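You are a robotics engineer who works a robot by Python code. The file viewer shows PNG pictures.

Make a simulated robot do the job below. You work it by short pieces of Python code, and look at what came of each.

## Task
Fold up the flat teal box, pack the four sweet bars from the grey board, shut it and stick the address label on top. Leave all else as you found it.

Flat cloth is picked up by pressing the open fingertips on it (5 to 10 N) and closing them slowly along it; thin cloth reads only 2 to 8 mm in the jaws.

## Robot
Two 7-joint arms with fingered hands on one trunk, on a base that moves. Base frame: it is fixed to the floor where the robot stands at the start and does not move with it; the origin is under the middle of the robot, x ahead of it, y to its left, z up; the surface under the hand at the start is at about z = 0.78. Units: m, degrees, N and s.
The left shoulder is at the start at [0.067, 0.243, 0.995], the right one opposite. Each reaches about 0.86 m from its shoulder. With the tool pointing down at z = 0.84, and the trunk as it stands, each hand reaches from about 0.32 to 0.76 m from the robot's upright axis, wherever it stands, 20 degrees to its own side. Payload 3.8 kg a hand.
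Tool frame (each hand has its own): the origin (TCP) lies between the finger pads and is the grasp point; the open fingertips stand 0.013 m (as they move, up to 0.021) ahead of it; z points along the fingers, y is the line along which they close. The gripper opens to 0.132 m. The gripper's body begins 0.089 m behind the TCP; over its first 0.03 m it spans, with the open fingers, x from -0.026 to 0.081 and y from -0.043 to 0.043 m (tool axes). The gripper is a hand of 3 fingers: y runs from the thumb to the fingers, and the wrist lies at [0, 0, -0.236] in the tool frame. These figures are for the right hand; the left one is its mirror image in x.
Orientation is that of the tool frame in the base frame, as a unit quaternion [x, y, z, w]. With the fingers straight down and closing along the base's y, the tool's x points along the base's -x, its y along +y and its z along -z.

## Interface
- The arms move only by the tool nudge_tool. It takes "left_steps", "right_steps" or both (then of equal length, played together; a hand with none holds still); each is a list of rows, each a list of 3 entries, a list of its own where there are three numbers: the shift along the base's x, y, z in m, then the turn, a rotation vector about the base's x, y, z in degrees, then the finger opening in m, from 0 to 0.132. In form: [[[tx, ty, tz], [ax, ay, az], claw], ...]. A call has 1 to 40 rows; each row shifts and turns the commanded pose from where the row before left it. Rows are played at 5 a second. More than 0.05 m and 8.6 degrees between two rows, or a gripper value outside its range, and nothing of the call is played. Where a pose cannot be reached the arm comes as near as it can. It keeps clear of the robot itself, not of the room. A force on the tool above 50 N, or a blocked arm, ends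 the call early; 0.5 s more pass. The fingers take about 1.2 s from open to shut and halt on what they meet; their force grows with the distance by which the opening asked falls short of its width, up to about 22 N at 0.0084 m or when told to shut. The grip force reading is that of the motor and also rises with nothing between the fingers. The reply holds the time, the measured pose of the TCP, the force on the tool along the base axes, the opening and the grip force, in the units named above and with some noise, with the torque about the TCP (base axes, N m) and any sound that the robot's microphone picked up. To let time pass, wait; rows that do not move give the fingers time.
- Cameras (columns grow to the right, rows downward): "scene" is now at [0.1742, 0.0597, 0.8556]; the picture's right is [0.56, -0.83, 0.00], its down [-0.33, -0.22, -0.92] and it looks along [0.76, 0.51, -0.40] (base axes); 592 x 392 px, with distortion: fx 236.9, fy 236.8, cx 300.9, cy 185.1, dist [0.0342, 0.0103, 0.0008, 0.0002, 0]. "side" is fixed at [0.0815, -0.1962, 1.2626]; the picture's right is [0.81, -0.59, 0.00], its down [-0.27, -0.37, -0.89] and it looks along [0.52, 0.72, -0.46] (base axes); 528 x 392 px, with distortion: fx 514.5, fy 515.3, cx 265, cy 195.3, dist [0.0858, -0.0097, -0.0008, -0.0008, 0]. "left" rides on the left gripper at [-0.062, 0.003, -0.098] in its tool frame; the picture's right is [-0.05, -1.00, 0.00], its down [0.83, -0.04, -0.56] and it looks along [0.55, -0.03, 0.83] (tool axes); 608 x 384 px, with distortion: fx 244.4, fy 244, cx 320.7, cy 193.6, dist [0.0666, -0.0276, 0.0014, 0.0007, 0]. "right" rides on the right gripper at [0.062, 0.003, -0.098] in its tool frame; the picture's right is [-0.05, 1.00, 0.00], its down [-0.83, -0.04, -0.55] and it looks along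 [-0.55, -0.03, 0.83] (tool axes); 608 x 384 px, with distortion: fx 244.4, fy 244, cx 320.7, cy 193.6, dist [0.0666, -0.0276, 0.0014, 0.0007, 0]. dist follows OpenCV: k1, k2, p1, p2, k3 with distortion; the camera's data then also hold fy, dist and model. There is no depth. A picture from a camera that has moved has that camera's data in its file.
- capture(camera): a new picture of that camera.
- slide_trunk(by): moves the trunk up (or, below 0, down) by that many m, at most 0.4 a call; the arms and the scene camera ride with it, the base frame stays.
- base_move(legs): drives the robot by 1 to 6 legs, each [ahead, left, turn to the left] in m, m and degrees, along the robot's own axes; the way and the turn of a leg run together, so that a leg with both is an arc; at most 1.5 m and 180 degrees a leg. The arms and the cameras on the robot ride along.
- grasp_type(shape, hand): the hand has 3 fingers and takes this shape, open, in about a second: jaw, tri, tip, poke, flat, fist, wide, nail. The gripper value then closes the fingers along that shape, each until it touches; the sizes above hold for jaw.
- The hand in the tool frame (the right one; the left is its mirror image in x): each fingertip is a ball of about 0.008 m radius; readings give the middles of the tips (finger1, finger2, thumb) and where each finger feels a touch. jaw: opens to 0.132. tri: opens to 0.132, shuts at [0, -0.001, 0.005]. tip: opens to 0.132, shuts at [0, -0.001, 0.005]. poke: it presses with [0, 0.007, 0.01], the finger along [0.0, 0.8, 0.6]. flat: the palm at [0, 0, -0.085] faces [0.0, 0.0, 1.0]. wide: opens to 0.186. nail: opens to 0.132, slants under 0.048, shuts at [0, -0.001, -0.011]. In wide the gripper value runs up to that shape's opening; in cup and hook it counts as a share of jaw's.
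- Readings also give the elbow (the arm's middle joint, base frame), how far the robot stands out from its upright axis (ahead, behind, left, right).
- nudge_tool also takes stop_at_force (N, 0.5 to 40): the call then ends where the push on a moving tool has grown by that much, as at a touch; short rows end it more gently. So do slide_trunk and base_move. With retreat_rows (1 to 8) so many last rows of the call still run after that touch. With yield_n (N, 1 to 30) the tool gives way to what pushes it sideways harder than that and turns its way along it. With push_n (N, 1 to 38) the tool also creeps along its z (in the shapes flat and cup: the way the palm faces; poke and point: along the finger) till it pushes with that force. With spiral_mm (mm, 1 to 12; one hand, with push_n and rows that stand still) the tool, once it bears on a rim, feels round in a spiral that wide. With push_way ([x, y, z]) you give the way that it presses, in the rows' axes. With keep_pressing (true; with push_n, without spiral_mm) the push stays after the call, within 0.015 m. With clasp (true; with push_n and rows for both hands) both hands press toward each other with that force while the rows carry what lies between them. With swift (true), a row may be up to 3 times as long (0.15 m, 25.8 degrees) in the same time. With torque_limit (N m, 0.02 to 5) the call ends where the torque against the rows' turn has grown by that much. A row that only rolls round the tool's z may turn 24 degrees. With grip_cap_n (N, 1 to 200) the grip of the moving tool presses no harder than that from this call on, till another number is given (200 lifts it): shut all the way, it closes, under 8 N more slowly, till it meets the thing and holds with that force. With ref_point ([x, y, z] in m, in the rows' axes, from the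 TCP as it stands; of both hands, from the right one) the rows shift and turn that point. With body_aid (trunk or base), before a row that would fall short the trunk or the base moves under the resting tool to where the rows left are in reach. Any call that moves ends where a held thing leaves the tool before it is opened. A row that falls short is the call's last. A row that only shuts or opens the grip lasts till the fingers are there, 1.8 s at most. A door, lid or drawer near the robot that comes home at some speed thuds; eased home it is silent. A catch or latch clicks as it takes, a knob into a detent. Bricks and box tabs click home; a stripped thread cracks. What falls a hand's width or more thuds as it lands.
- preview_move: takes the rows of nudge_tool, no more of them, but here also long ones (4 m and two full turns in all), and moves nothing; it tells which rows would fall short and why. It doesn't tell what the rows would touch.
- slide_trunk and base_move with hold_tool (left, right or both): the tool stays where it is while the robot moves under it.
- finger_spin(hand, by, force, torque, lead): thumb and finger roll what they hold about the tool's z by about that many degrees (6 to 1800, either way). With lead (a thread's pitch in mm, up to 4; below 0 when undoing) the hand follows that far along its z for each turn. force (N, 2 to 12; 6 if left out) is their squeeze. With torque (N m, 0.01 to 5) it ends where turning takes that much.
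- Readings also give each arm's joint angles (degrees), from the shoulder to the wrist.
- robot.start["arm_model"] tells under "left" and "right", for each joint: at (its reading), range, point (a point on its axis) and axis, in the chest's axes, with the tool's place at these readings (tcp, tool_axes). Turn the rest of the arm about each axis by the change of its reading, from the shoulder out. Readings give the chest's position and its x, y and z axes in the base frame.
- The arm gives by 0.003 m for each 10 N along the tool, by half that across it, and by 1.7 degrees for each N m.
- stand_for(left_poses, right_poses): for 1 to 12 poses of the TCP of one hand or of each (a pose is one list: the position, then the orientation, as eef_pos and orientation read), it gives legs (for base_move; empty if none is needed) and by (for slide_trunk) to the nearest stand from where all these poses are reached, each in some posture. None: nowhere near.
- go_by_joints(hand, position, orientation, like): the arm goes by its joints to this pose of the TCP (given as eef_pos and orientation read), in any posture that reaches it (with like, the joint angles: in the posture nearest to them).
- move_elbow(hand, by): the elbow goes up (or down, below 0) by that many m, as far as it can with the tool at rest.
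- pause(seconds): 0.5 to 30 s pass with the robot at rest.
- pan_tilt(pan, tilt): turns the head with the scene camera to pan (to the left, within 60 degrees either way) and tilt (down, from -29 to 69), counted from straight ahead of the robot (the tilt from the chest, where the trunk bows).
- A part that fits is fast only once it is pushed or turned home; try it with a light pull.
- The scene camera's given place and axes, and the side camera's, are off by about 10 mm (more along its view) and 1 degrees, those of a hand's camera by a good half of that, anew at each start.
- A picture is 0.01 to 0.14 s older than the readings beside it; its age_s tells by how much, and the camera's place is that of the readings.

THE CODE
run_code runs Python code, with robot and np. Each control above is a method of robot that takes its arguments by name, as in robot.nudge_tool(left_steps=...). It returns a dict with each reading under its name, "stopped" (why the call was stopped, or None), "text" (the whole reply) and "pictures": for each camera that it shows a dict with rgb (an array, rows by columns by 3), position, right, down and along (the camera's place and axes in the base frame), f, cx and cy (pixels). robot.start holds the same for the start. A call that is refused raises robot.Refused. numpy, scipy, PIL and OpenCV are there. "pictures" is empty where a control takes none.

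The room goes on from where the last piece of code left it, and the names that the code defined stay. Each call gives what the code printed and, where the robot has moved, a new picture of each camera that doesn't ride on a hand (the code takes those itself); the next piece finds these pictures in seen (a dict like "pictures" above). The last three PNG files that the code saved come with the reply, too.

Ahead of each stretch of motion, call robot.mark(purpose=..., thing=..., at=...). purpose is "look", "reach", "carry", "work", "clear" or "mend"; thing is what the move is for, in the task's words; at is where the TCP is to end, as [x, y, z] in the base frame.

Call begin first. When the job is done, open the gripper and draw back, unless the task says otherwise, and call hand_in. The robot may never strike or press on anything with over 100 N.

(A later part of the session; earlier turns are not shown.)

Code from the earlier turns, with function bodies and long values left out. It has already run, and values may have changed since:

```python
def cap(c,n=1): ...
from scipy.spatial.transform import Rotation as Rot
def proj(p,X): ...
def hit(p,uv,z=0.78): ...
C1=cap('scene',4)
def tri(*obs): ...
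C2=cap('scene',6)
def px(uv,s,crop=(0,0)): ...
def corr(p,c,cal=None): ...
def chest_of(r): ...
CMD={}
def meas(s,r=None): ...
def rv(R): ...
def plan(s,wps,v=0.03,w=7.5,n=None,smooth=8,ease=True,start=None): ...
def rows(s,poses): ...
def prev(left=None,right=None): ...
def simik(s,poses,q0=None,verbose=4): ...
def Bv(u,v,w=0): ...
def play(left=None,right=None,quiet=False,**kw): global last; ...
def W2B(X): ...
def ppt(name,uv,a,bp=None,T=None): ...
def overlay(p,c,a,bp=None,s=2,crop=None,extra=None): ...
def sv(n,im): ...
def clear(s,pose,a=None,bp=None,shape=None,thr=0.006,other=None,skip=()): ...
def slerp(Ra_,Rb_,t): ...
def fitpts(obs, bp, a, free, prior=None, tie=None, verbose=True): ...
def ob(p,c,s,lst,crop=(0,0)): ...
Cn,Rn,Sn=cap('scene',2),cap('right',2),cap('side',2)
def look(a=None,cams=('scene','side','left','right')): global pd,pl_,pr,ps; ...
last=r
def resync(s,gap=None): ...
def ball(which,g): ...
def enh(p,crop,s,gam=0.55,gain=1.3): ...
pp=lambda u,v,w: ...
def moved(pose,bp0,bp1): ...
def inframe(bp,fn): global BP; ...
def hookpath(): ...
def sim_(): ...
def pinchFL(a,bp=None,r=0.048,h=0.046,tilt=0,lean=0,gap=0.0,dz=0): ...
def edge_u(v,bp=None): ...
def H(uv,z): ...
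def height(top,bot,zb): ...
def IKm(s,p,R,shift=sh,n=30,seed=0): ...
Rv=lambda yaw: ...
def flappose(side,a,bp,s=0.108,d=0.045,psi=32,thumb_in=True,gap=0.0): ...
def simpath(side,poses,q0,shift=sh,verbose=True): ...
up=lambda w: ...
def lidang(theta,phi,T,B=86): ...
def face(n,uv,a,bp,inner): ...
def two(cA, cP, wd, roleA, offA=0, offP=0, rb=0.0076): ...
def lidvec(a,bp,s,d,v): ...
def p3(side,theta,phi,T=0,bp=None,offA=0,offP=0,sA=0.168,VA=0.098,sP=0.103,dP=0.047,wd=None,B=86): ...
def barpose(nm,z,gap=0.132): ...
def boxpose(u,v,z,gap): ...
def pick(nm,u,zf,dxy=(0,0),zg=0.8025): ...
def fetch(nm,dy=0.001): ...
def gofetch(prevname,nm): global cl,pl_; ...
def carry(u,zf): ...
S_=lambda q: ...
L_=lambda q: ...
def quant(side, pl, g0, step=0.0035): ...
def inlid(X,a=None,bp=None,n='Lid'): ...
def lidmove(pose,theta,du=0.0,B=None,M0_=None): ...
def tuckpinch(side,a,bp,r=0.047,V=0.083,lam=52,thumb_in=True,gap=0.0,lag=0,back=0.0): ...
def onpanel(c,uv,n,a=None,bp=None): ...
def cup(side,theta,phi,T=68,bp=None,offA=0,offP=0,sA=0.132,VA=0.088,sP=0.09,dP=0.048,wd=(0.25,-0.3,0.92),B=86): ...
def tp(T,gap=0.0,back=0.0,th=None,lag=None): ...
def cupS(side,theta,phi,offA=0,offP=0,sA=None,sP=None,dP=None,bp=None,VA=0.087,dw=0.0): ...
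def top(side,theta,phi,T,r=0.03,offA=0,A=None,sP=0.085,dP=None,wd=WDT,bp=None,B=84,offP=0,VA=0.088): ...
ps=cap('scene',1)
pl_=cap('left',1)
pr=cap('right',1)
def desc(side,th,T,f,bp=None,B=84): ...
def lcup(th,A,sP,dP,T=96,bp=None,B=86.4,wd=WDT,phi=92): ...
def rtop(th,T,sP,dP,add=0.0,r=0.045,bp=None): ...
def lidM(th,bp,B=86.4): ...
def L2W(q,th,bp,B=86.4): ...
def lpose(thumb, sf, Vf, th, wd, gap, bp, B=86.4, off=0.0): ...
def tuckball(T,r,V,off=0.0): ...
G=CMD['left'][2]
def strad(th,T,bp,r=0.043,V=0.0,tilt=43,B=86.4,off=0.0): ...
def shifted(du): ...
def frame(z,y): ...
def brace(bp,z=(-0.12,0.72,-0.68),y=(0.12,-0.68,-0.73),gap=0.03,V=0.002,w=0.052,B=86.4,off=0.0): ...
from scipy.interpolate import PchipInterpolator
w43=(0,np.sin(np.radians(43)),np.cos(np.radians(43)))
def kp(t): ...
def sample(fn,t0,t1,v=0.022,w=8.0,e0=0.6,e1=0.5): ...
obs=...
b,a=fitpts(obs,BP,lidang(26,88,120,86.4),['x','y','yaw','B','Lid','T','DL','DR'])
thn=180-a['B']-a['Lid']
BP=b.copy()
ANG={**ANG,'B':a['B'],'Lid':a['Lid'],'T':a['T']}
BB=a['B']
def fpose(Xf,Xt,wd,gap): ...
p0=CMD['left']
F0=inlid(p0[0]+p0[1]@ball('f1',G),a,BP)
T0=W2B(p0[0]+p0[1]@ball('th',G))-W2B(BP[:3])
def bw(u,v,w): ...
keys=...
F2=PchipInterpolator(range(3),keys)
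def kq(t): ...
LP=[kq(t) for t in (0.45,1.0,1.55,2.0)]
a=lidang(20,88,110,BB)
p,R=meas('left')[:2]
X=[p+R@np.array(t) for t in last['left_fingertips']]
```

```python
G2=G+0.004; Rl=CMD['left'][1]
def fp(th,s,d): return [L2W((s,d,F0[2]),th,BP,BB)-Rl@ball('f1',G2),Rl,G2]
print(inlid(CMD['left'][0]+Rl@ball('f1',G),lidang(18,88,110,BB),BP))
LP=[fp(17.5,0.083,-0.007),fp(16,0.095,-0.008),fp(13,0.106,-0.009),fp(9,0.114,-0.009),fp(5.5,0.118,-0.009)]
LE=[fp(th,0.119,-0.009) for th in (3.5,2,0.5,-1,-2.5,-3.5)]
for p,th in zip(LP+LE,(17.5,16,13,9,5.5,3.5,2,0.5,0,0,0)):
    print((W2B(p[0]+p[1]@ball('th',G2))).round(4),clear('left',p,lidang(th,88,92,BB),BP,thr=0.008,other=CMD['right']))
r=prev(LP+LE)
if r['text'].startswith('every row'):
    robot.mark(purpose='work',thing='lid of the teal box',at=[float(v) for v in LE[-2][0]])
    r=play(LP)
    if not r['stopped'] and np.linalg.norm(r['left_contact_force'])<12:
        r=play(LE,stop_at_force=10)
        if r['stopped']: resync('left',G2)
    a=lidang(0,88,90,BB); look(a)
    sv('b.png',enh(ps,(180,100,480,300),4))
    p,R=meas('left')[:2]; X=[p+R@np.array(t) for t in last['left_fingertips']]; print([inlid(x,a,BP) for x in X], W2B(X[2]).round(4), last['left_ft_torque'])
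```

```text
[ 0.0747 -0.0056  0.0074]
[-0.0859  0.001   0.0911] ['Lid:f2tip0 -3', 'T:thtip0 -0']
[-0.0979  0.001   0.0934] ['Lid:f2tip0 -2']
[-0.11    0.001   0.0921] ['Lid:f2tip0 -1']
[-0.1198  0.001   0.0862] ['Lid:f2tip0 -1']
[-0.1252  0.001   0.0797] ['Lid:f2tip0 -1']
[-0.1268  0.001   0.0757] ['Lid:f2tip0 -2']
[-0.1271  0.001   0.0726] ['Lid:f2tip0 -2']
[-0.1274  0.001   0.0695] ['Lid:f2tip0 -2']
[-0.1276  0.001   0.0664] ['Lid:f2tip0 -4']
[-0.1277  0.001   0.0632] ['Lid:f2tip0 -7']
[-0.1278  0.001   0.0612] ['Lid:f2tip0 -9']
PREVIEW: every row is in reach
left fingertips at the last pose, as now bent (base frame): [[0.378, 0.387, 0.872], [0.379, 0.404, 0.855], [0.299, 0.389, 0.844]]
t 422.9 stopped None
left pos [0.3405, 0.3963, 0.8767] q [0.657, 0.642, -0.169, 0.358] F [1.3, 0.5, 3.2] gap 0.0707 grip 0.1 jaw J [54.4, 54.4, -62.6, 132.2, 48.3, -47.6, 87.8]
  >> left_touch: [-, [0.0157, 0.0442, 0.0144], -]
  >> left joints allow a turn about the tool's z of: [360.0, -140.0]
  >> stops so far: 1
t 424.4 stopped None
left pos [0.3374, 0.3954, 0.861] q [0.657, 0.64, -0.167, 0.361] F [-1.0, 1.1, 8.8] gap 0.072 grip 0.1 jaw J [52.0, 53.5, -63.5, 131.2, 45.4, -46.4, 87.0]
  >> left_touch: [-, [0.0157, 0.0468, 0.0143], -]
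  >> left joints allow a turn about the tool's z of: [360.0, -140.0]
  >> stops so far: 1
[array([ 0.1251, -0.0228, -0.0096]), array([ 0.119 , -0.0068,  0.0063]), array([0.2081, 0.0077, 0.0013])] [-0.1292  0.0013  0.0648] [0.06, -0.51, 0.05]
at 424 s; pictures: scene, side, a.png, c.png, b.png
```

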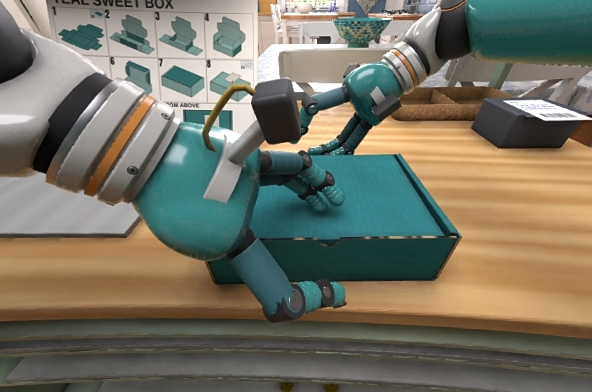

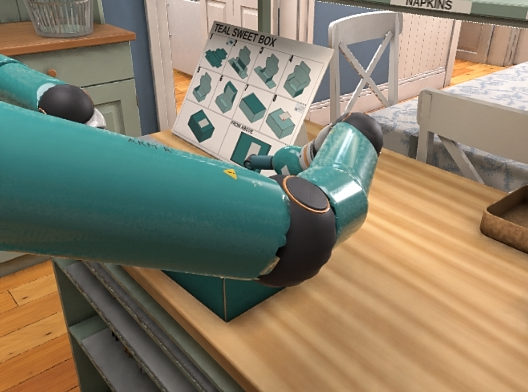

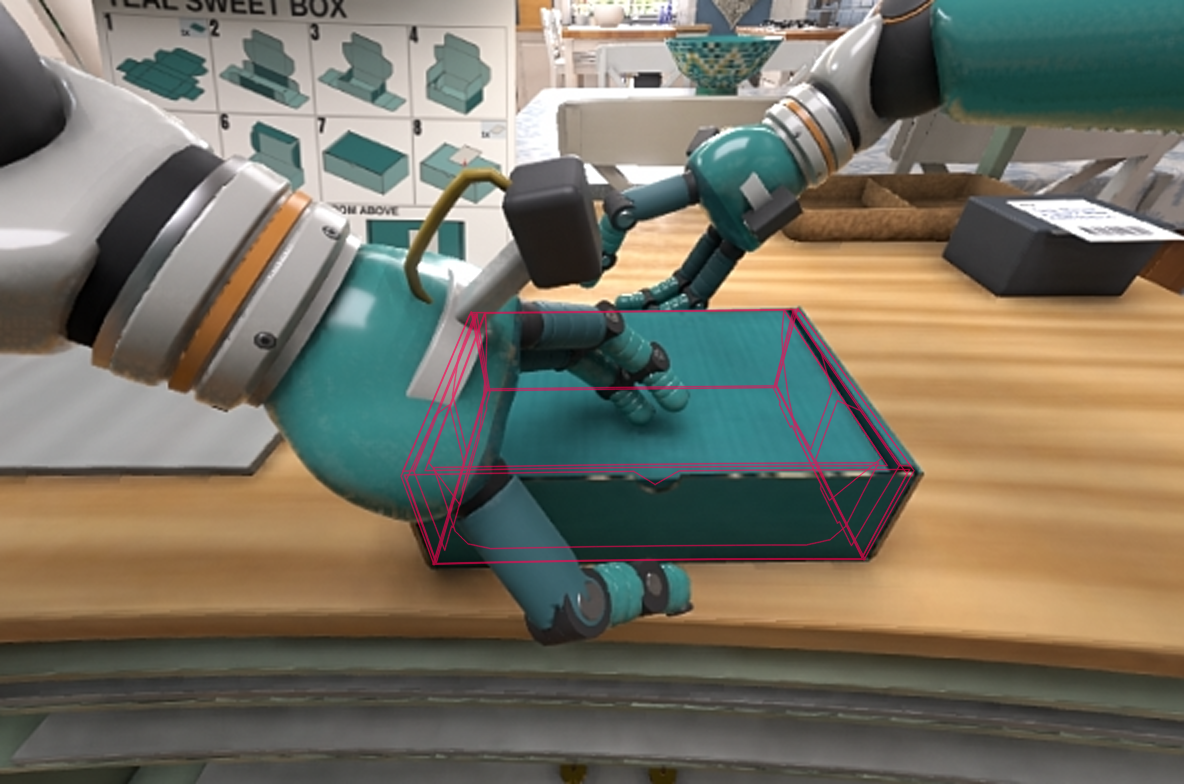

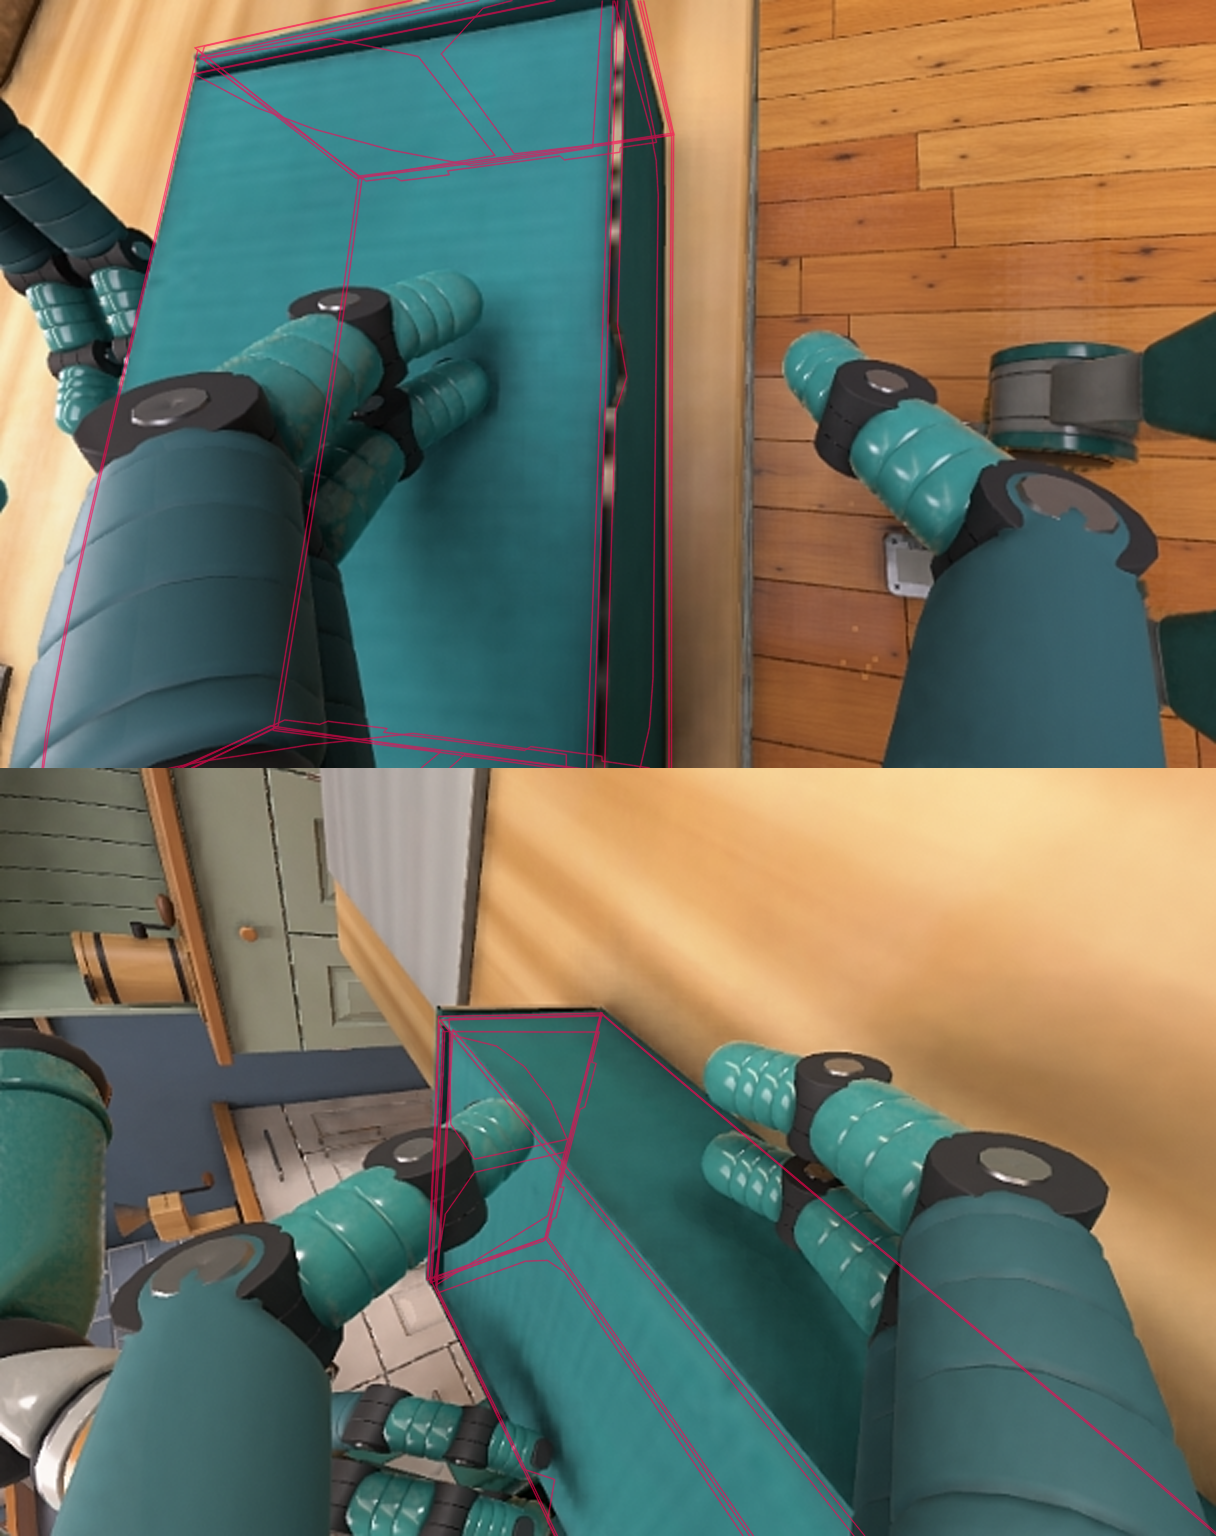

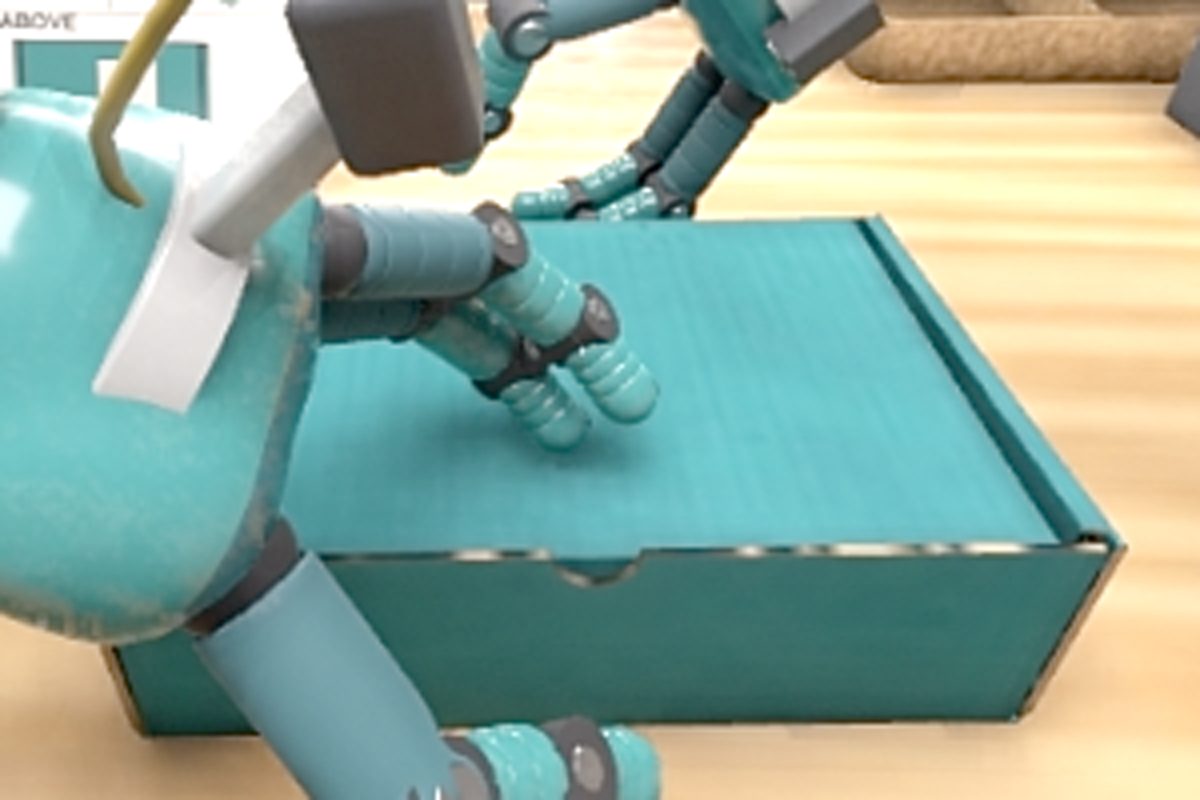

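```python
ps=cap('scene',8); pd=cap('side',6)
sv('a.png',enh(ps,(462,85,592,165),9,gam=0.7,gain=1.15))
sv('b.png',enh(pd,(165,15,345,195),6,gam=0.9,gain=1.15))
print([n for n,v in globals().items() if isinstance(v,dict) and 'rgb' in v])
for n,v in globals().copy().items():
    if isinstance(v,dict) and 'rgb' in v and 'along' in v:
        uv=proj(v,np.array([[0.70,-0.04,0.85]]))[0]
        if 0<uv[0]<v['rgb'].shape[1] and 0<uv[1]<v['rgb'].shape[0]: print(n,v['rgb'].shape,np.round(v['position'],3),uv.round(0))
```

```text
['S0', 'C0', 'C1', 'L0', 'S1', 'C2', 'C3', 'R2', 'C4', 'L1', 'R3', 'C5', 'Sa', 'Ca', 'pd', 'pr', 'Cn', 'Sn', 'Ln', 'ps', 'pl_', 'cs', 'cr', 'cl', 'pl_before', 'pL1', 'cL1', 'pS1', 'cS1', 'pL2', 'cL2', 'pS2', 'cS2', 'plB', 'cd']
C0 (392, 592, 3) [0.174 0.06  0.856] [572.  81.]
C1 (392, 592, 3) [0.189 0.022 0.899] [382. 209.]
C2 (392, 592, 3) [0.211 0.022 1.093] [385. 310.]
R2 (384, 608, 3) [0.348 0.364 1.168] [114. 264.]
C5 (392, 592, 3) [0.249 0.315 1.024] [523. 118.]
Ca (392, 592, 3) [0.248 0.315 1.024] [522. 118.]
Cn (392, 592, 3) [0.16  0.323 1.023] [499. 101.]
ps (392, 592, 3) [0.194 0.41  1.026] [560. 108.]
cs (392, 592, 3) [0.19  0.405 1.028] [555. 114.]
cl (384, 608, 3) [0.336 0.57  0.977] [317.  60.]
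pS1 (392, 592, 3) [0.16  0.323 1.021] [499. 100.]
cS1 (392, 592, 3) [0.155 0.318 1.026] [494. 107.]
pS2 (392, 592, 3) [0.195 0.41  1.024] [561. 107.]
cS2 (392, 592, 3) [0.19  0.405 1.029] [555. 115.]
at 424 s; pictures: a.png, b.png
```

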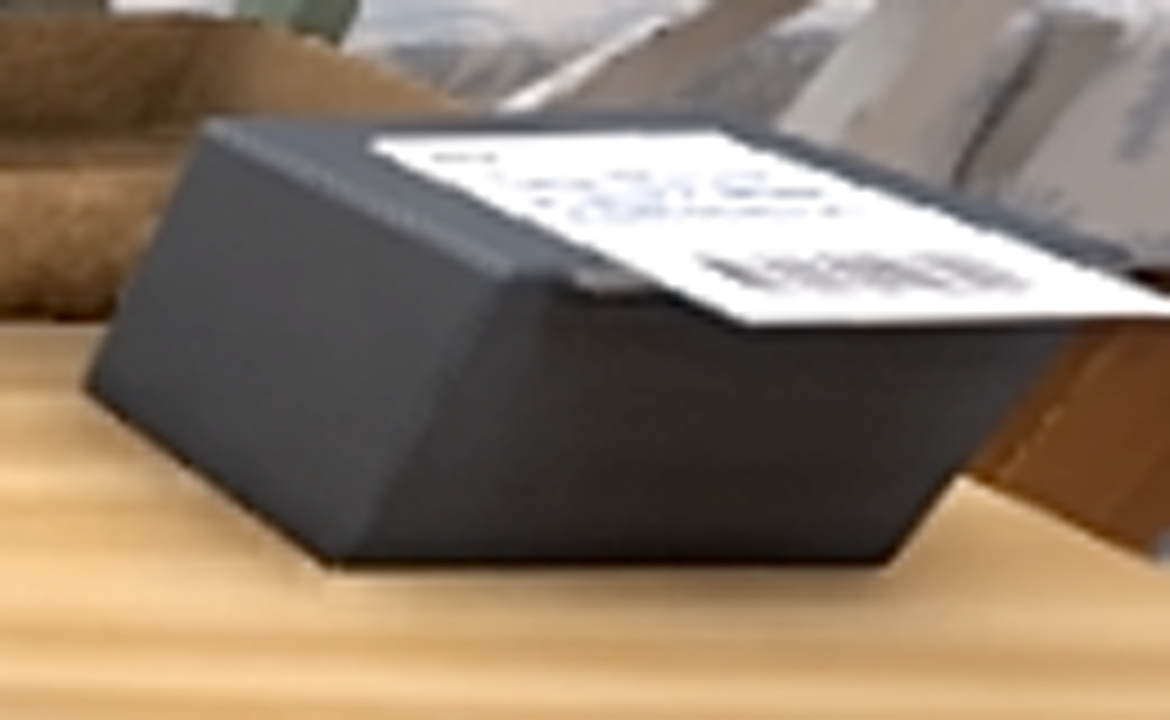

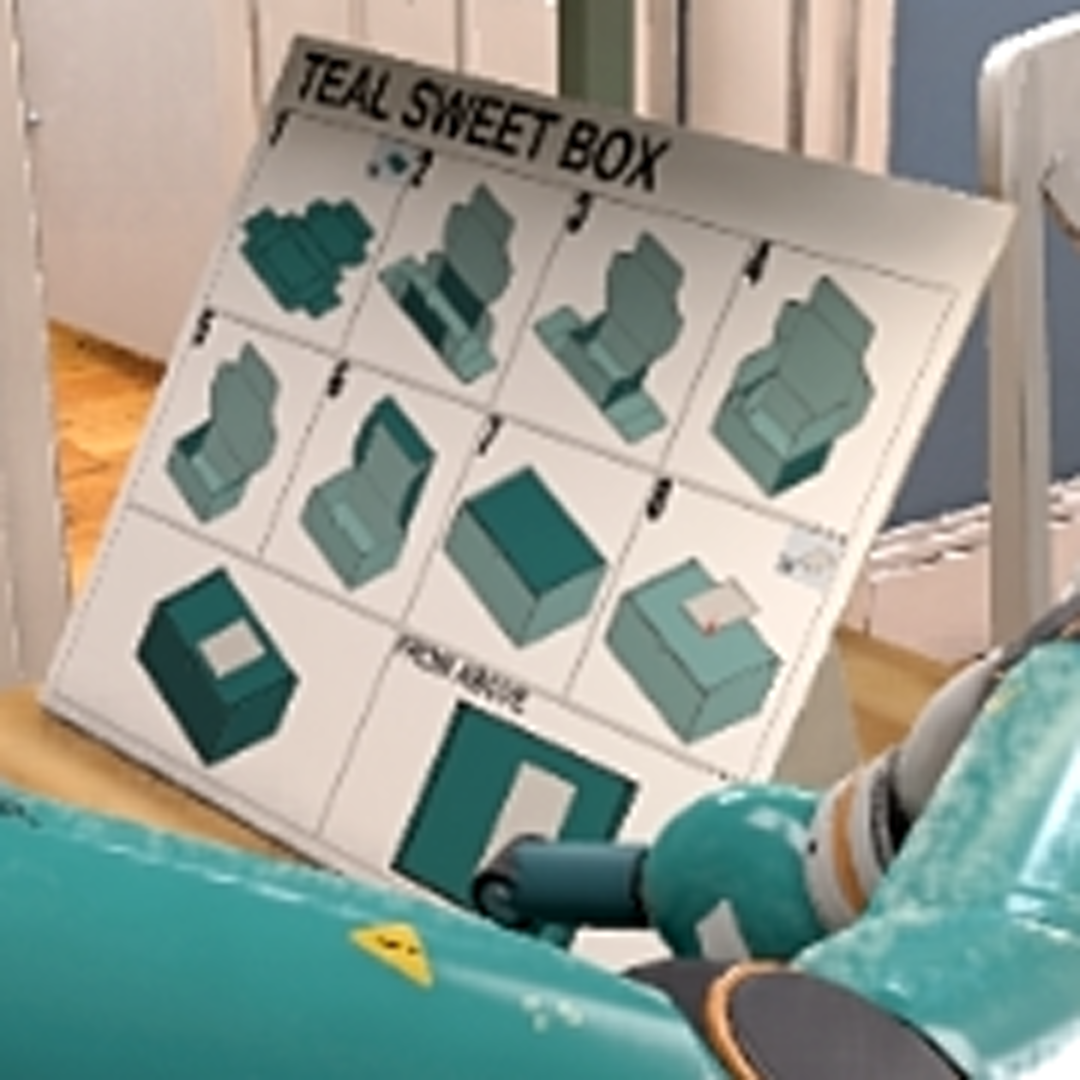

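```python
sv('a.png',np.vstack([enh(C1,(330,175,450,255),9,gam=0.7,gain=1.15)]))
sv('b.png',enh(C2,(335,260,445,360),9,gam=0.7,gain=1.15))
sv('c.png',enh(Cn,(440,70,560,150),9,gam=0.7,gain=1.15))
```

```text
at 424 s; pictures: a.png, b.png, c.png
```

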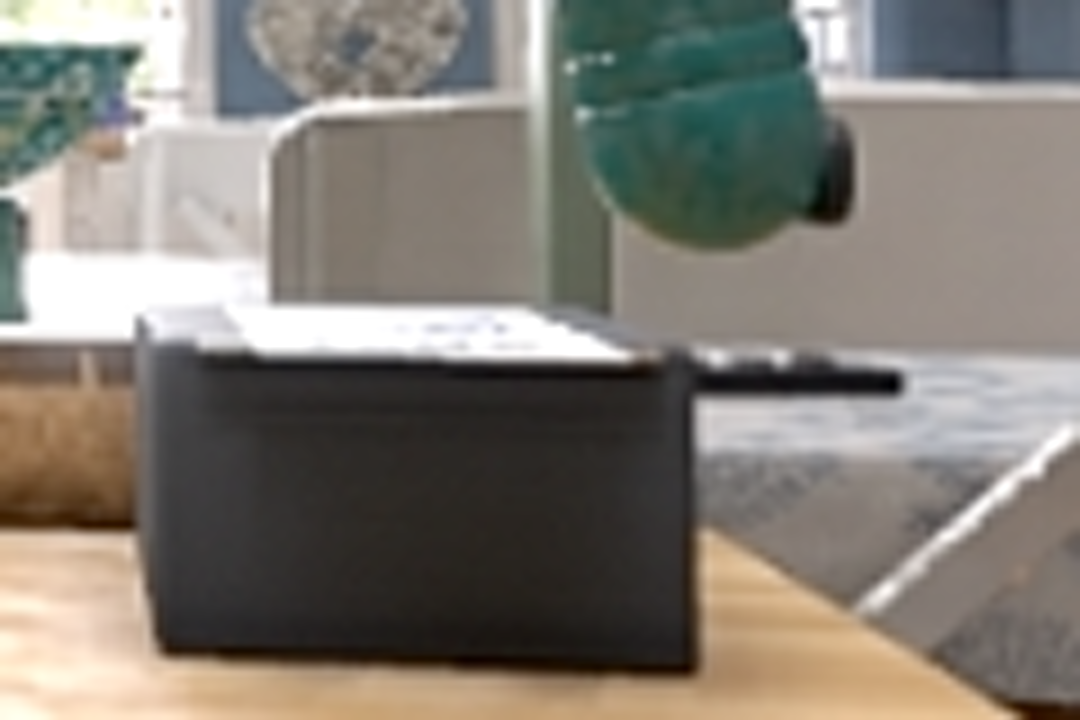

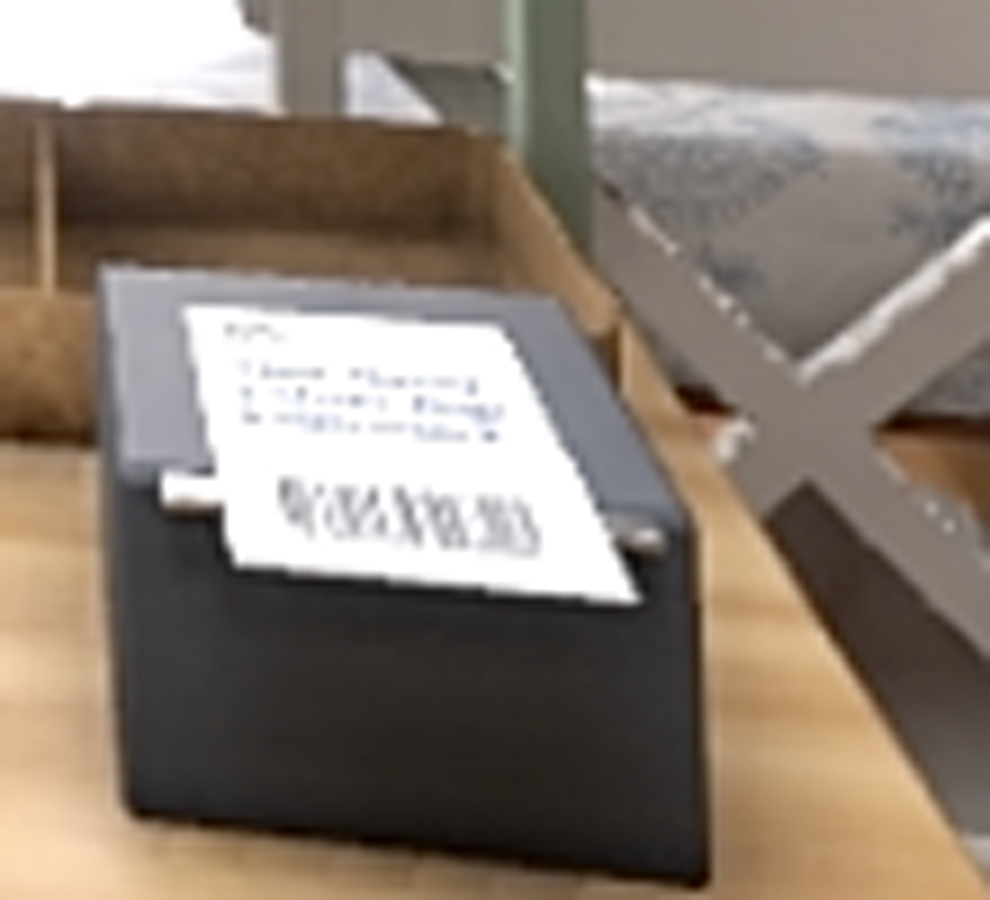

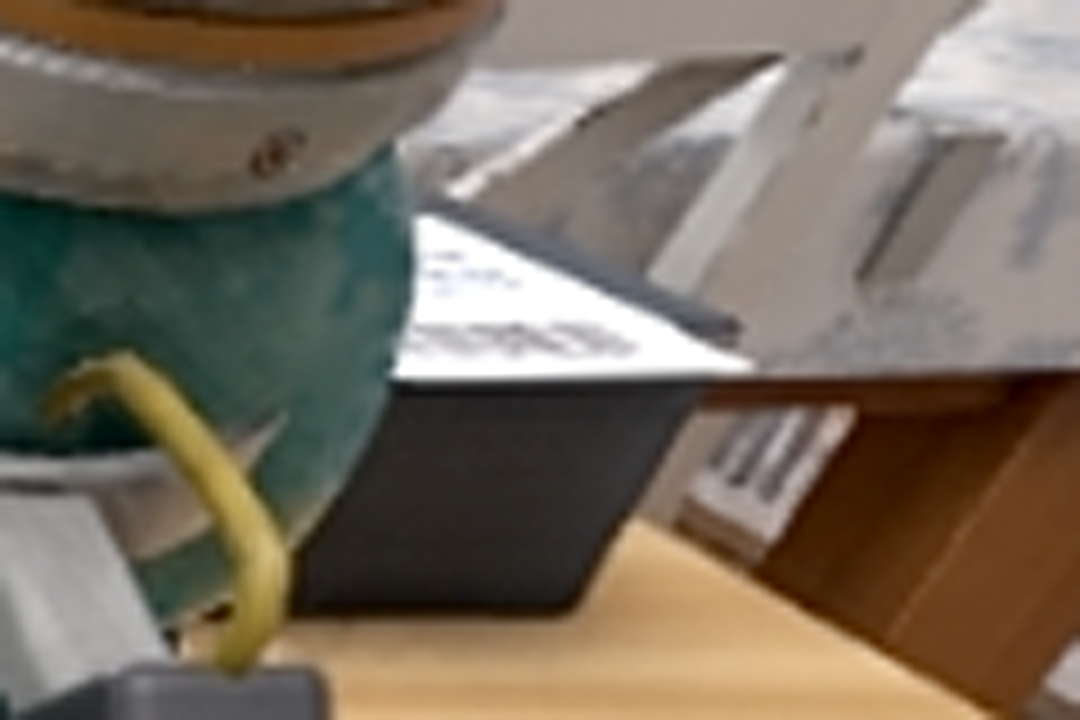

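```python
q2=corr(C2,'scene'); q1=corr(C1,'scene'); qs=corr(ps,'scene'); qn=corr(Cn,'scene')
P2=lambda u:(q2,px(u,9,(335,260))); P1=lambda u:(q1,px(u,9,(330,175))); PS_=lambda u:(qs,px(u,9,(462,85))); PN=lambda u:(qn,px(u,9,(440,70)))
pts={'lab near L':[P2((236,560)),PS_((752,322)),P1((252,358))],'lab near R':[P2((640,602)),PN((762,370)),P1((636,362))],'lab far L':[P2((185,307)),PS_((368,142)),P1((225,308))],'lab far R':[P2((500,328)),PS_((716,133)),P1((525,309))],
 'pr bot L':[P2((130,812)),PS_((332,570)),P1((162,652))],'pr bot R':[P2((705,885)),PS_((888,568)),P1((695,670)),PN((577,612))],'pr top L':[P2((118,468)),PS_((515,272))],'pr top back L':[P2((102,266)),PS_((207,121))],'pr top R':[P2((692,522)),PN((738,325))],'bar L':[P2((163,505)),PS_((590,292))]}
LAB={}
for k,o in pts.items(): X,res=tri(*o); LAB[k]=X; print(k,X,res)
print(np.linalg.norm(LAB['lab near L']-LAB['lab near R']),np.linalg.norm(LAB['lab near L']-LAB['lab far L']),np.linalg.norm(LAB['lab far R']-LAB['lab far L']))
for z in (0.85,0.852):
    print(z,[hit(q2,px(u,9,(335,260)),z)[0].round(4) for u in ((236,560),(640,602),(500,328),(185,307))])
```

```text
lab near L [0.6591 0.0046 0.8552] [0.0012, 0.0009, 0.0021]
lab near R [ 0.6655 -0.0724  0.8551] [0.0005, 0.0012, 0.0008]
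lab far L [0.7747 0.0113 0.8564] [0.0007, 0.0008, 0.0007]
lab far R [ 0.7794 -0.065   0.857 ] [0.0009, 0.0005, 0.0008]
pr bot L [0.6938 0.0261 0.7821] [0.0004, 0.0001, 0.0004]
pr bot R [ 0.6989 -0.0893  0.7836] [0.0005, 0.0004, 0.0004, 0.0012]
pr top L [0.6902 0.0271 0.8554] [0.0004, 0.0004]
pr top back L [0.8002 0.0334 0.8546] [0.0004, 0.0004]
pr top R [ 0.7012 -0.0898  0.8541] [0.0005, 0.0005]
bar L [0.6812 0.0177 0.8539] [0.0001, 0.0001]
0.07726558095297027 0.11580021588926338 0.07644697508731134
0.85 [array([0.6703, 0.0032, 0.85  ]), array([ 0.6743, -0.0743,  0.85  ]), array([ 0.7958, -0.0665,  0.85  ]), array([0.7894, 0.0118, 0.85  ])]
0.852 [array([0.6665, 0.0033, 0.852 ]), array([ 0.6704, -0.0736,  0.852 ]), array([ 0.791 , -0.0658,  0.852 ]), array([0.7846, 0.0119, 0.852 ])]
at 424 s; pictures: none, as the robot has not moved
```

```python
def labR(head,up,pitch=0.0,yawrel=0.0):
    # label axes: e1 along its length (away from me), e3 up; the hand yawed by yawrel in the label's plane
    Rl=Rot.from_euler('ZY',[head,pitch],degrees=True).as_matrix()
    z=Rl@np.array([np.cos(np.radians(yawrel)),np.sin(np.radians(yawrel)),0]); y=Rl[:,2]*up
    return np.column_stack([np.cross(y,z),y,z])
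ch=chest_of(last)
qq=lambda R:[float(v) for v in Rot.from_matrix(R).as_quat()]
for up in (1,-1):
  for yr in (0,15,25):
    Rp=labR(3.5,up,0,yr); Rq=labR(6,up,20,yr); pp=np.array([0.667,-0.034,0.853]); pq=np.array([0.381,0.378,0.897])
    print('up',up,'yaw',yr)
    print('  pick',[(o[0].round(0).tolist(),o[1].round(2).tolist()) for o in IKm('right',pp,Rp,shift=np.zeros(3),n=12)])
    for shf in ([-0.15,0,0],):
        print('  place',shf,[(o[0].round(0).tolist(),o[1].round(2).tolist()) for o in IKm('right',pq,Rq,shift=np.array(shf,float),n=12)])
    r=robot.stand_for(right_poses=[[float(v) for v in pq]+qq(Rq)]); print('  ',r['text'][:200])
    r=robot.stand_for(right_poses=[[float(v) for v in pq]+qq(Rq),[float(v) for v in pp]+qq(Rp)]); print('   both:',r['text'][:200])
```

```text
up 1 yaw 0
  pick [([30.0, 23.0, 17.0, 62.0, 115.0, -20.0, -100.0], [0.15, 0.04, 0.9]), ([40.0, 56.0, -52.0, 63.0, -93.0, -30.0, 166.0], [0.18, -0.07, 1.01]), ([31.0, 44.0, -22.0, 62.0, 50.0, 16.0, 0.0], [0.15, -0.04, 0.95]), ([29.0, 28.0, 8.0, 62.0, -46.0, 15.0, 70.0], [0.14, 0.02, 0.91]), ([51.0, 60.0, -75.0, 63.0, 101.0, 41.0, -13.0], [0.2, -0.08, 1.04])]
  place [-0.15, 0, 0] [([21.0, -4.0, -27.0, 110.0, -31.0, -56.0, 29.0], [-0.07, 0.2, 0.85]), ([32.0, 13.0, -40.0, 111.0, 152.0, 67.0, -130.0], [-0.0, 0.13, 0.87]), ([66.0, 35.0, -79.0, 112.0, -12.0, -84.0, 94.0], [0.14, 0.06, 1.02])]
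   legs: []
by: 0.0
   both: legs: [[-0.075, -0.075, 0.0]]
by: -0.1
up 1 yaw 15
  pick [([36.0, 29.0, 20.0, 46.0, 118.0, -43.0, -104.0], [0.18, 0.02, 0.93]), ([35.0, 33.0, 11.0, 46.0, -50.0, 40.0, 72.0], [0.18, 0.0, 0.94]), ([44.0, 54.0, -51.0, 46.0, 39.0, 37.0, 33.0], [0.19, -0.06, 1.01]), ([50.0, 57.0, -70.0, 46.0, -122.0, -42.0, -153.0], [0.21, -0.06, 1.03])]
  place [-0.15, 0, 0] [([19.0, -2.0, -18.0, 113.0, -2.0, -49.0, 7.0], [-0.08, 0.19, 0.85]), ([54.0, 42.0, -67.0, 115.0, -13.0, -59.0, 84.0], [0.1, 0.01, 1.0])]
   legs: []
by: 0.0
   both: legs: [[-0.075, -0.075, 0.0]]
by: -0.2
up 1 yaw 25
  pick [([51.0, 36.0, 21.0, 14.0, 119.0, -64.0, -117.0], [0.24, 0.0, 1.0]), ([51.0, 38.0, 8.0, 13.0, -47.0, 63.0, 62.0], [0.24, -0.0, 1.0]), ([55.0, 45.0, -65.0, 14.0, 28.0, 61.0, 53.0], [0.25, -0.01, 1.01]), ([58.0, 45.0, -91.0, 14.0, -125.0, -63.0, -130.0], [0.25, -0.01, 1.01])]
  place [-0.15, 0, 0] [([20.0, 2.0, -13.0, 112.0, 19.0, -48.0, -5.0], [-0.07, 0.16, 0.85]), ([18.0, -16.0, -0.0, 112.0, -158.0, 55.0, 152.0], [-0.09, 0.25, 0.86]), ([67.0, 51.0, -82.0, 114.0, 162.0, 46.0, -76.0], [0.12, -0.02, 1.07]), ([46.0, 43.0, -56.0, 113.0, -7.0, -41.0, 73.0], [0.06, -0.01, 0.98])]
   legs: []
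by: 0.0
   both: legs: []
by: -0.4
up -1 yaw 0
  pick [([29.0, 28.0, 8.0, 62.0, -46.0, 15.0, -110.0], [0.14, 0.02, 0.91]), ([30.0, 43.0, -19.0, 62.0, -136.0, -15.0, 4.0], [0.15, -0.04, 0.95]), ([30.0, 23.0, 17.0, 62.0, 116.0, -20.0, 80.0], [0.15, 0.04, 0.9]), ([38.0, 54.0, -46.0, 63.0, 83.0, 28.0, 167.0], [0.17, -0.07, 1.0])]
  place [-0.15, 0, 0] [([51.0, 29.0, -62.0, 112.0, -19.0, -79.0, -104.0], [0.09, 0.07, 0.95]), ([27.0, 7.0, -35.0, 110.0, 150.0, 64.0, 43.0], [-0.03, 0.15, 0.86])]
   legs: []
by: 0.0
   both: legs: [[-0.075, -0.075, 0.0]]
by: -0.1
up -1 yaw 15
  pick [([36.0, 44.0, -17.0, 46.0, -9.0, 34.0, -125.0], [0.18, -0.04, 0.97]), ([47.0, 56.0, -62.0, 46.0, -130.0, -40.0, 29.0], [0.2, -0.06, 1.02]), ([50.0, 57.0, -71.0, 46.0, 60.0, 43.0, -154.0], [0.21, -0.06, 1.03]), ([36.0, 30.0, 19.0, 46.0, 119.0, -43.0, 76.0], [0.18, 0.01, 0.93])]
  place [-0.15, 0, 0] [([47.0, 38.0, -58.0, 115.0, -13.0, -57.0, -106.0], [0.07, 0.01, 0.96]), ([15.0, -21.0, -5.0, 113.0, 4.0, -50.0, 160.0], [-0.11, 0.28, 0.87])]
   legs: []
by: 0.0
   both: legs: [[-0.075, -0.075, 0.0]]
by: -0.2
up -1 yaw 25
  pick [([53.0, 44.0, -51.0, 14.0, 14.0, 61.0, -126.0], [0.24, -0.01, 1.01]), ([57.0, 45.0, -86.0, 14.0, -130.0, -63.0, 50.0], [0.25, -0.01, 1.01]), ([51.0, 37.0, 20.0, 13.0, 120.0, -64.0, 63.0], [0.25, 0.0, 1.0]), ([51.0, 37.0, 11.0, 13.0, -51.0, 63.0, -118.0], [0.24, 0.0, 1.0])]
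  place [-0.15, 0, 0] [([45.0, 43.0, -55.0, 113.0, -6.0, -41.0, -109.0], [0.06, -0.01, 0.97]), ([23.0, 12.0, -20.0, 112.0, -164.0, 45.0, 9.0], [-0.05, 0.11, 0.86]), ([18.0, -15.0, -1.0, 112.0, 22.0, -55.0, 153.0], [-0.09, 0.25, 0.86]), ([66.0, 51.0, -82.0, 114.0, 162.0, 46.0, 104.0], [0.12, -0.02, 1.06])]
   legs: []
by: 0.0
   both: legs: []
by: -0.4
at 424 s; pictures: scene, side
```

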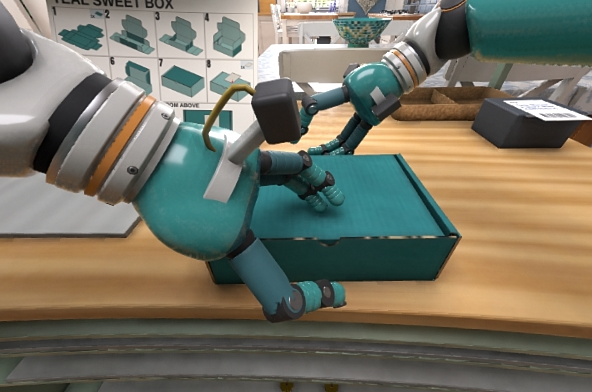

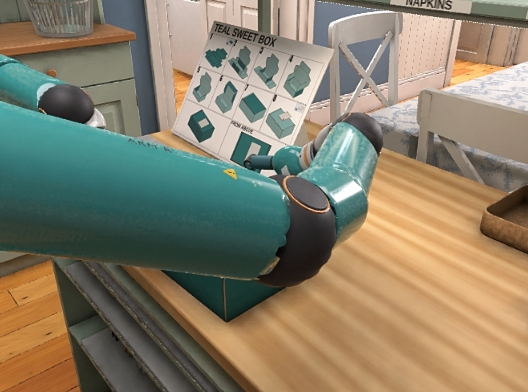

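```python
def prevlong(s,wps):
    r=robot.preview_move(**{s+'_steps':rows(s,wps)}); return r['text'].split('fingertips')[0][:700]
R0=CMD['right'][1]
for yr in (8,18):
  Rp=labR(3.5,-1,0,yr); Rq=labR(6,-1,20,yr); pp=np.array([0.667,-0.034,0.853]); pq=np.array([0.381,0.378,0.897])
  base=[[np.array([0.56,0.33,0.92]),slerp(R0,Rp,0.2),0.03],[np.array([0.57,0.1,0.93]),slerp(R0,Rp,0.65),0.03],[np.array([0.60,-0.04,0.87]),Rp,0.03],[pp,Rp,0.03],[pp+np.array([-0.04,0,0.04]),Rp,0.0]]
  print(yr,'pick:',prevlong('right',base))
  for dx in (0.0,0.08,0.12,0.16):
    print(yr,dx,prevlong('right',base+[[np.array([0.55+dx/2,0.15,0.94]),slerp(Rp,Rq,0.5),0.0],[pq+np.array([dx,-0.1,0.02]),Rq,0.0],[pq+np.array([dx,0,0]),Rq,0.0]]))
```

```text
8 pick: every row is in reach
right 
8 0.0 right hand would fall short: row 7 (row 7: joint 4 at its end (1 is at the shoulder); short by 0.018 m and 1.0 degrees; another posture of the arm reaches the last pose; with body_aid the robot looks for a place from which the rows are in reach)
right 
8 0.08 every row is in reach
right 
8 0.12 every row is in reach
right 
8 0.16 every row is in reach
right 
18 pick: every row is in reach
right 
18 0.0 every row is in reach
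right 
18 0.08 every row is in reach
right 
18 0.12 every row is in reach
right 
18 0.16 every row is in reach
right
at 424 s; pictures: scene, side
```

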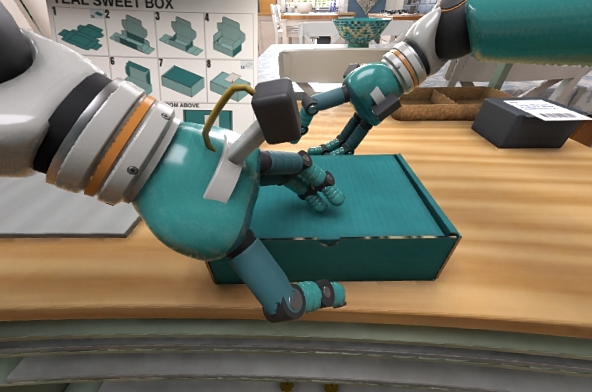

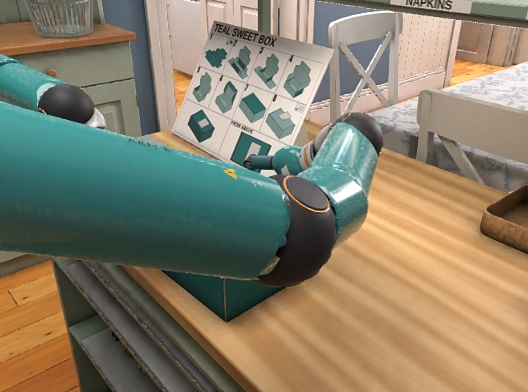

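```python
ANG={**ANG,'B':90,'Lid':90,'T':90,'DL':88,'DR':88}; ACL=dict(ANG)
YR=8
Rp=labR(3.5,-1,0,YR); pp=np.array([0.667,-0.034,0.853])
Rlook=labR(3.5,-1,8,YR); plook=np.array([0.602,-0.046,0.878])
R0=CMD['right'][1]
RW=[[CMD['right'][0]+np.array([0.018,-0.03,0.035]),slerp(R0,Rlook,0.04),0.04],[np.array([0.555,0.30,0.925]),slerp(R0,Rlook,0.25),0.04],[np.array([0.565,0.14,0.925]),slerp(R0,Rlook,0.6),0.032],[np.array([0.578,0.0,0.898]),slerp(R0,Rlook,0.92),0.028],[plook,Rlook,0.028]]
RP=quant('right',plan('right',RW,v=0.036,w=7.5,smooth=12),0.04); RP[-1]=[plook,Rlook,0.028]
Rpin=frame((0.42,-0.58,-0.70),(0.92,0.12,0.38))
Rl=CMD['left'][1]
LW=[[CMD['left'][0]+np.array([0,0.003,0.02]),Rl,G2],[np.array([0.355,0.44,0.915]),slerp(Rl,Rpin,0.4),G2],[np.array([0.385,0.50,0.93]),Rpin,0.045]]
LP=quant('left',plan('left',LW,v=0.018,w=5,smooth=8),G2); LP[-1]=LW[-1]
print(len(RP),len(LP))
for i in range(len(RP)):
    l=LP[min(i,len(LP)-1)]; c1=clear('left',l,ACL,BP,thr=0.008); c2=clear('right',RP[i],ACL,BP,thr=0.012,other=l)
    if c1 or c2: print(i,c1,c2)
simik('right',RP,verbose=3); simik('left',LP,verbose=3); prev(LP,RP);
```

```text
17 10
0 ['Lid:f2tip0 -1'] []
r 0 [0.532 0.417 0.871] [ 69.  31. -50.  60. -71.  69. -90.] 0.0 0.0 elb [0.31 0.08 1.04] wr [0.56 0.24 1.02]
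r 3 [0.551 0.335 0.914] [ 60.  45. -42.  76. -68.  60. -81.] 0.0 0.0 elb [ 0.27 -0.01  1.04] wr [0.53 0.14 1.04]
r 6 [0.559 0.24  0.926] [ 44.  57. -33.  88. -64.  44. -75.] 0.0 0.0 elb [ 0.19 -0.07  1.03] wr [0.47 0.04 1.02]
r 9 [0.565 0.145 0.926] [ 29.  62. -22.  93. -60.  29. -73.] 0.0 0.0 elb [ 0.13 -0.11  1.02] wr [ 0.41 -0.02  1.  ]
r 12 [0.573 0.053 0.909] [ 17.  59. -14.  93. -56.  16. -73.] 0.0 0.0 elb [ 0.08 -0.11  1.  ] wr [ 0.37 -0.06  0.96]
r 15 [ 0.595 -0.032  0.886] [ 15.  52.  -7.  84. -55.   9. -74.] 0.0 0.0 elb [ 0.07 -0.09  0.97] wr [ 0.37 -0.09  0.92]
r 16 [ 0.602 -0.046  0.878] [ 17.  50.  -6.  81. -55.  10. -75.] 0.0 0.0 elb [ 0.08 -0.08  0.96] wr [ 0.37 -0.09  0.91]
l 0 [0.338 0.397 0.865] [ 53.  54. -63. 131.  47. -47.  87.] 0.0 0.0 elb [0.22 0.85 1.03] wr [0.28 0.56 1.03]
l 3 [0.349 0.425 0.901] [ 55.  60. -60. 136.  51. -49.  88.] 0.0 0.0 elb [0.22 0.87 1.06] wr [0.28 0.58 1.07]
l 6 [0.368 0.465 0.921] [ 55.  68. -56. 138.  52. -48.  87.] 0.0 0.0 elb [0.2 0.9 1.1] wr [0.28 0.61 1.09]
l 9 [0.385 0.5   0.93 ] [ 54.  74. -55. 139.  53. -46.  85.] 0.0 0.0 elb [0.18 0.92 1.12] wr [0.29 0.64 1.1 ]
PREVIEW: every row is in reach
left fingertips at the last pose, as now bent (base frame): [[0.424, 0.494, 0.952], [0.428, 0.513, 0.938], [0.346, 0.491, 0.909]]
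right fingertips at the last pose, as now bent (base frame): [[0.605, -0.057, 0.849], [0.6, -0.033, 0.849], [0.61, -0.045, 0.906]]
at 424 s; pictures: scene, side
```

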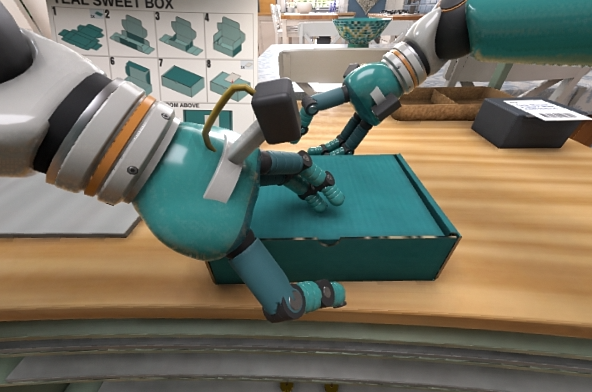

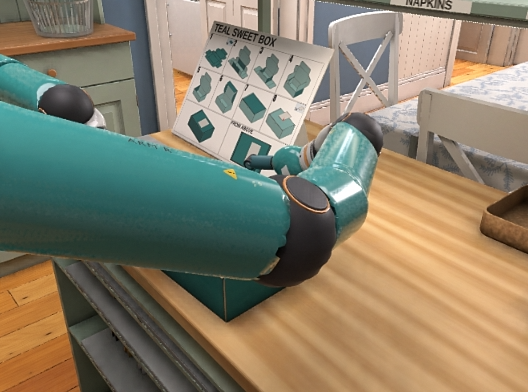

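```python
robot.mark(purpose='reach',thing='address label',at=[float(v) for v in plook])
r=play(LP,RP)
ps=cap('scene',4); pd=cap('side',3); pl_=cap('left',3); pr=cap('right',4)
sv('a.png',overlay(ps,'scene',ACL,s=2))
sv('b.png',overlay(pr,'right',ACL,s=2,extra=[LAB[k]-np.array([0,0,0.002]) for k in LAB]))
sv('c.png',enh(pd,(80,150,330,350),4))
```

```text
t 428.3 stopped None
left pos [0.3837, 0.4992, 0.9293] q [0.652, 0.651, -0.063, 0.384] F [0.6, 0.1, -0.1] gap 0.0449 grip 0.1 jaw J [54.8, 74.3, -55.9, 139.0, 52.0, -44.8, 85.6]
right pos [0.6027, -0.0471, 0.8773] q [0.581, -0.481, 0.41, -0.513] F [0.2, -0.4, -0.1] gap 0.0265 grip 0.1 jaw J [16.4, 49.3, -5.1, 80.9, -54.9, 10.5, -75.9]
  >> left joints allow a turn about the tool's z of: [350.0, -150.0]
  >> right joints allow a turn about the tool's z of: [350.0, -110.0]
  >> stops so far: 1
at 428 s; pictures: scene, side, a.png, b.png, c.png
```

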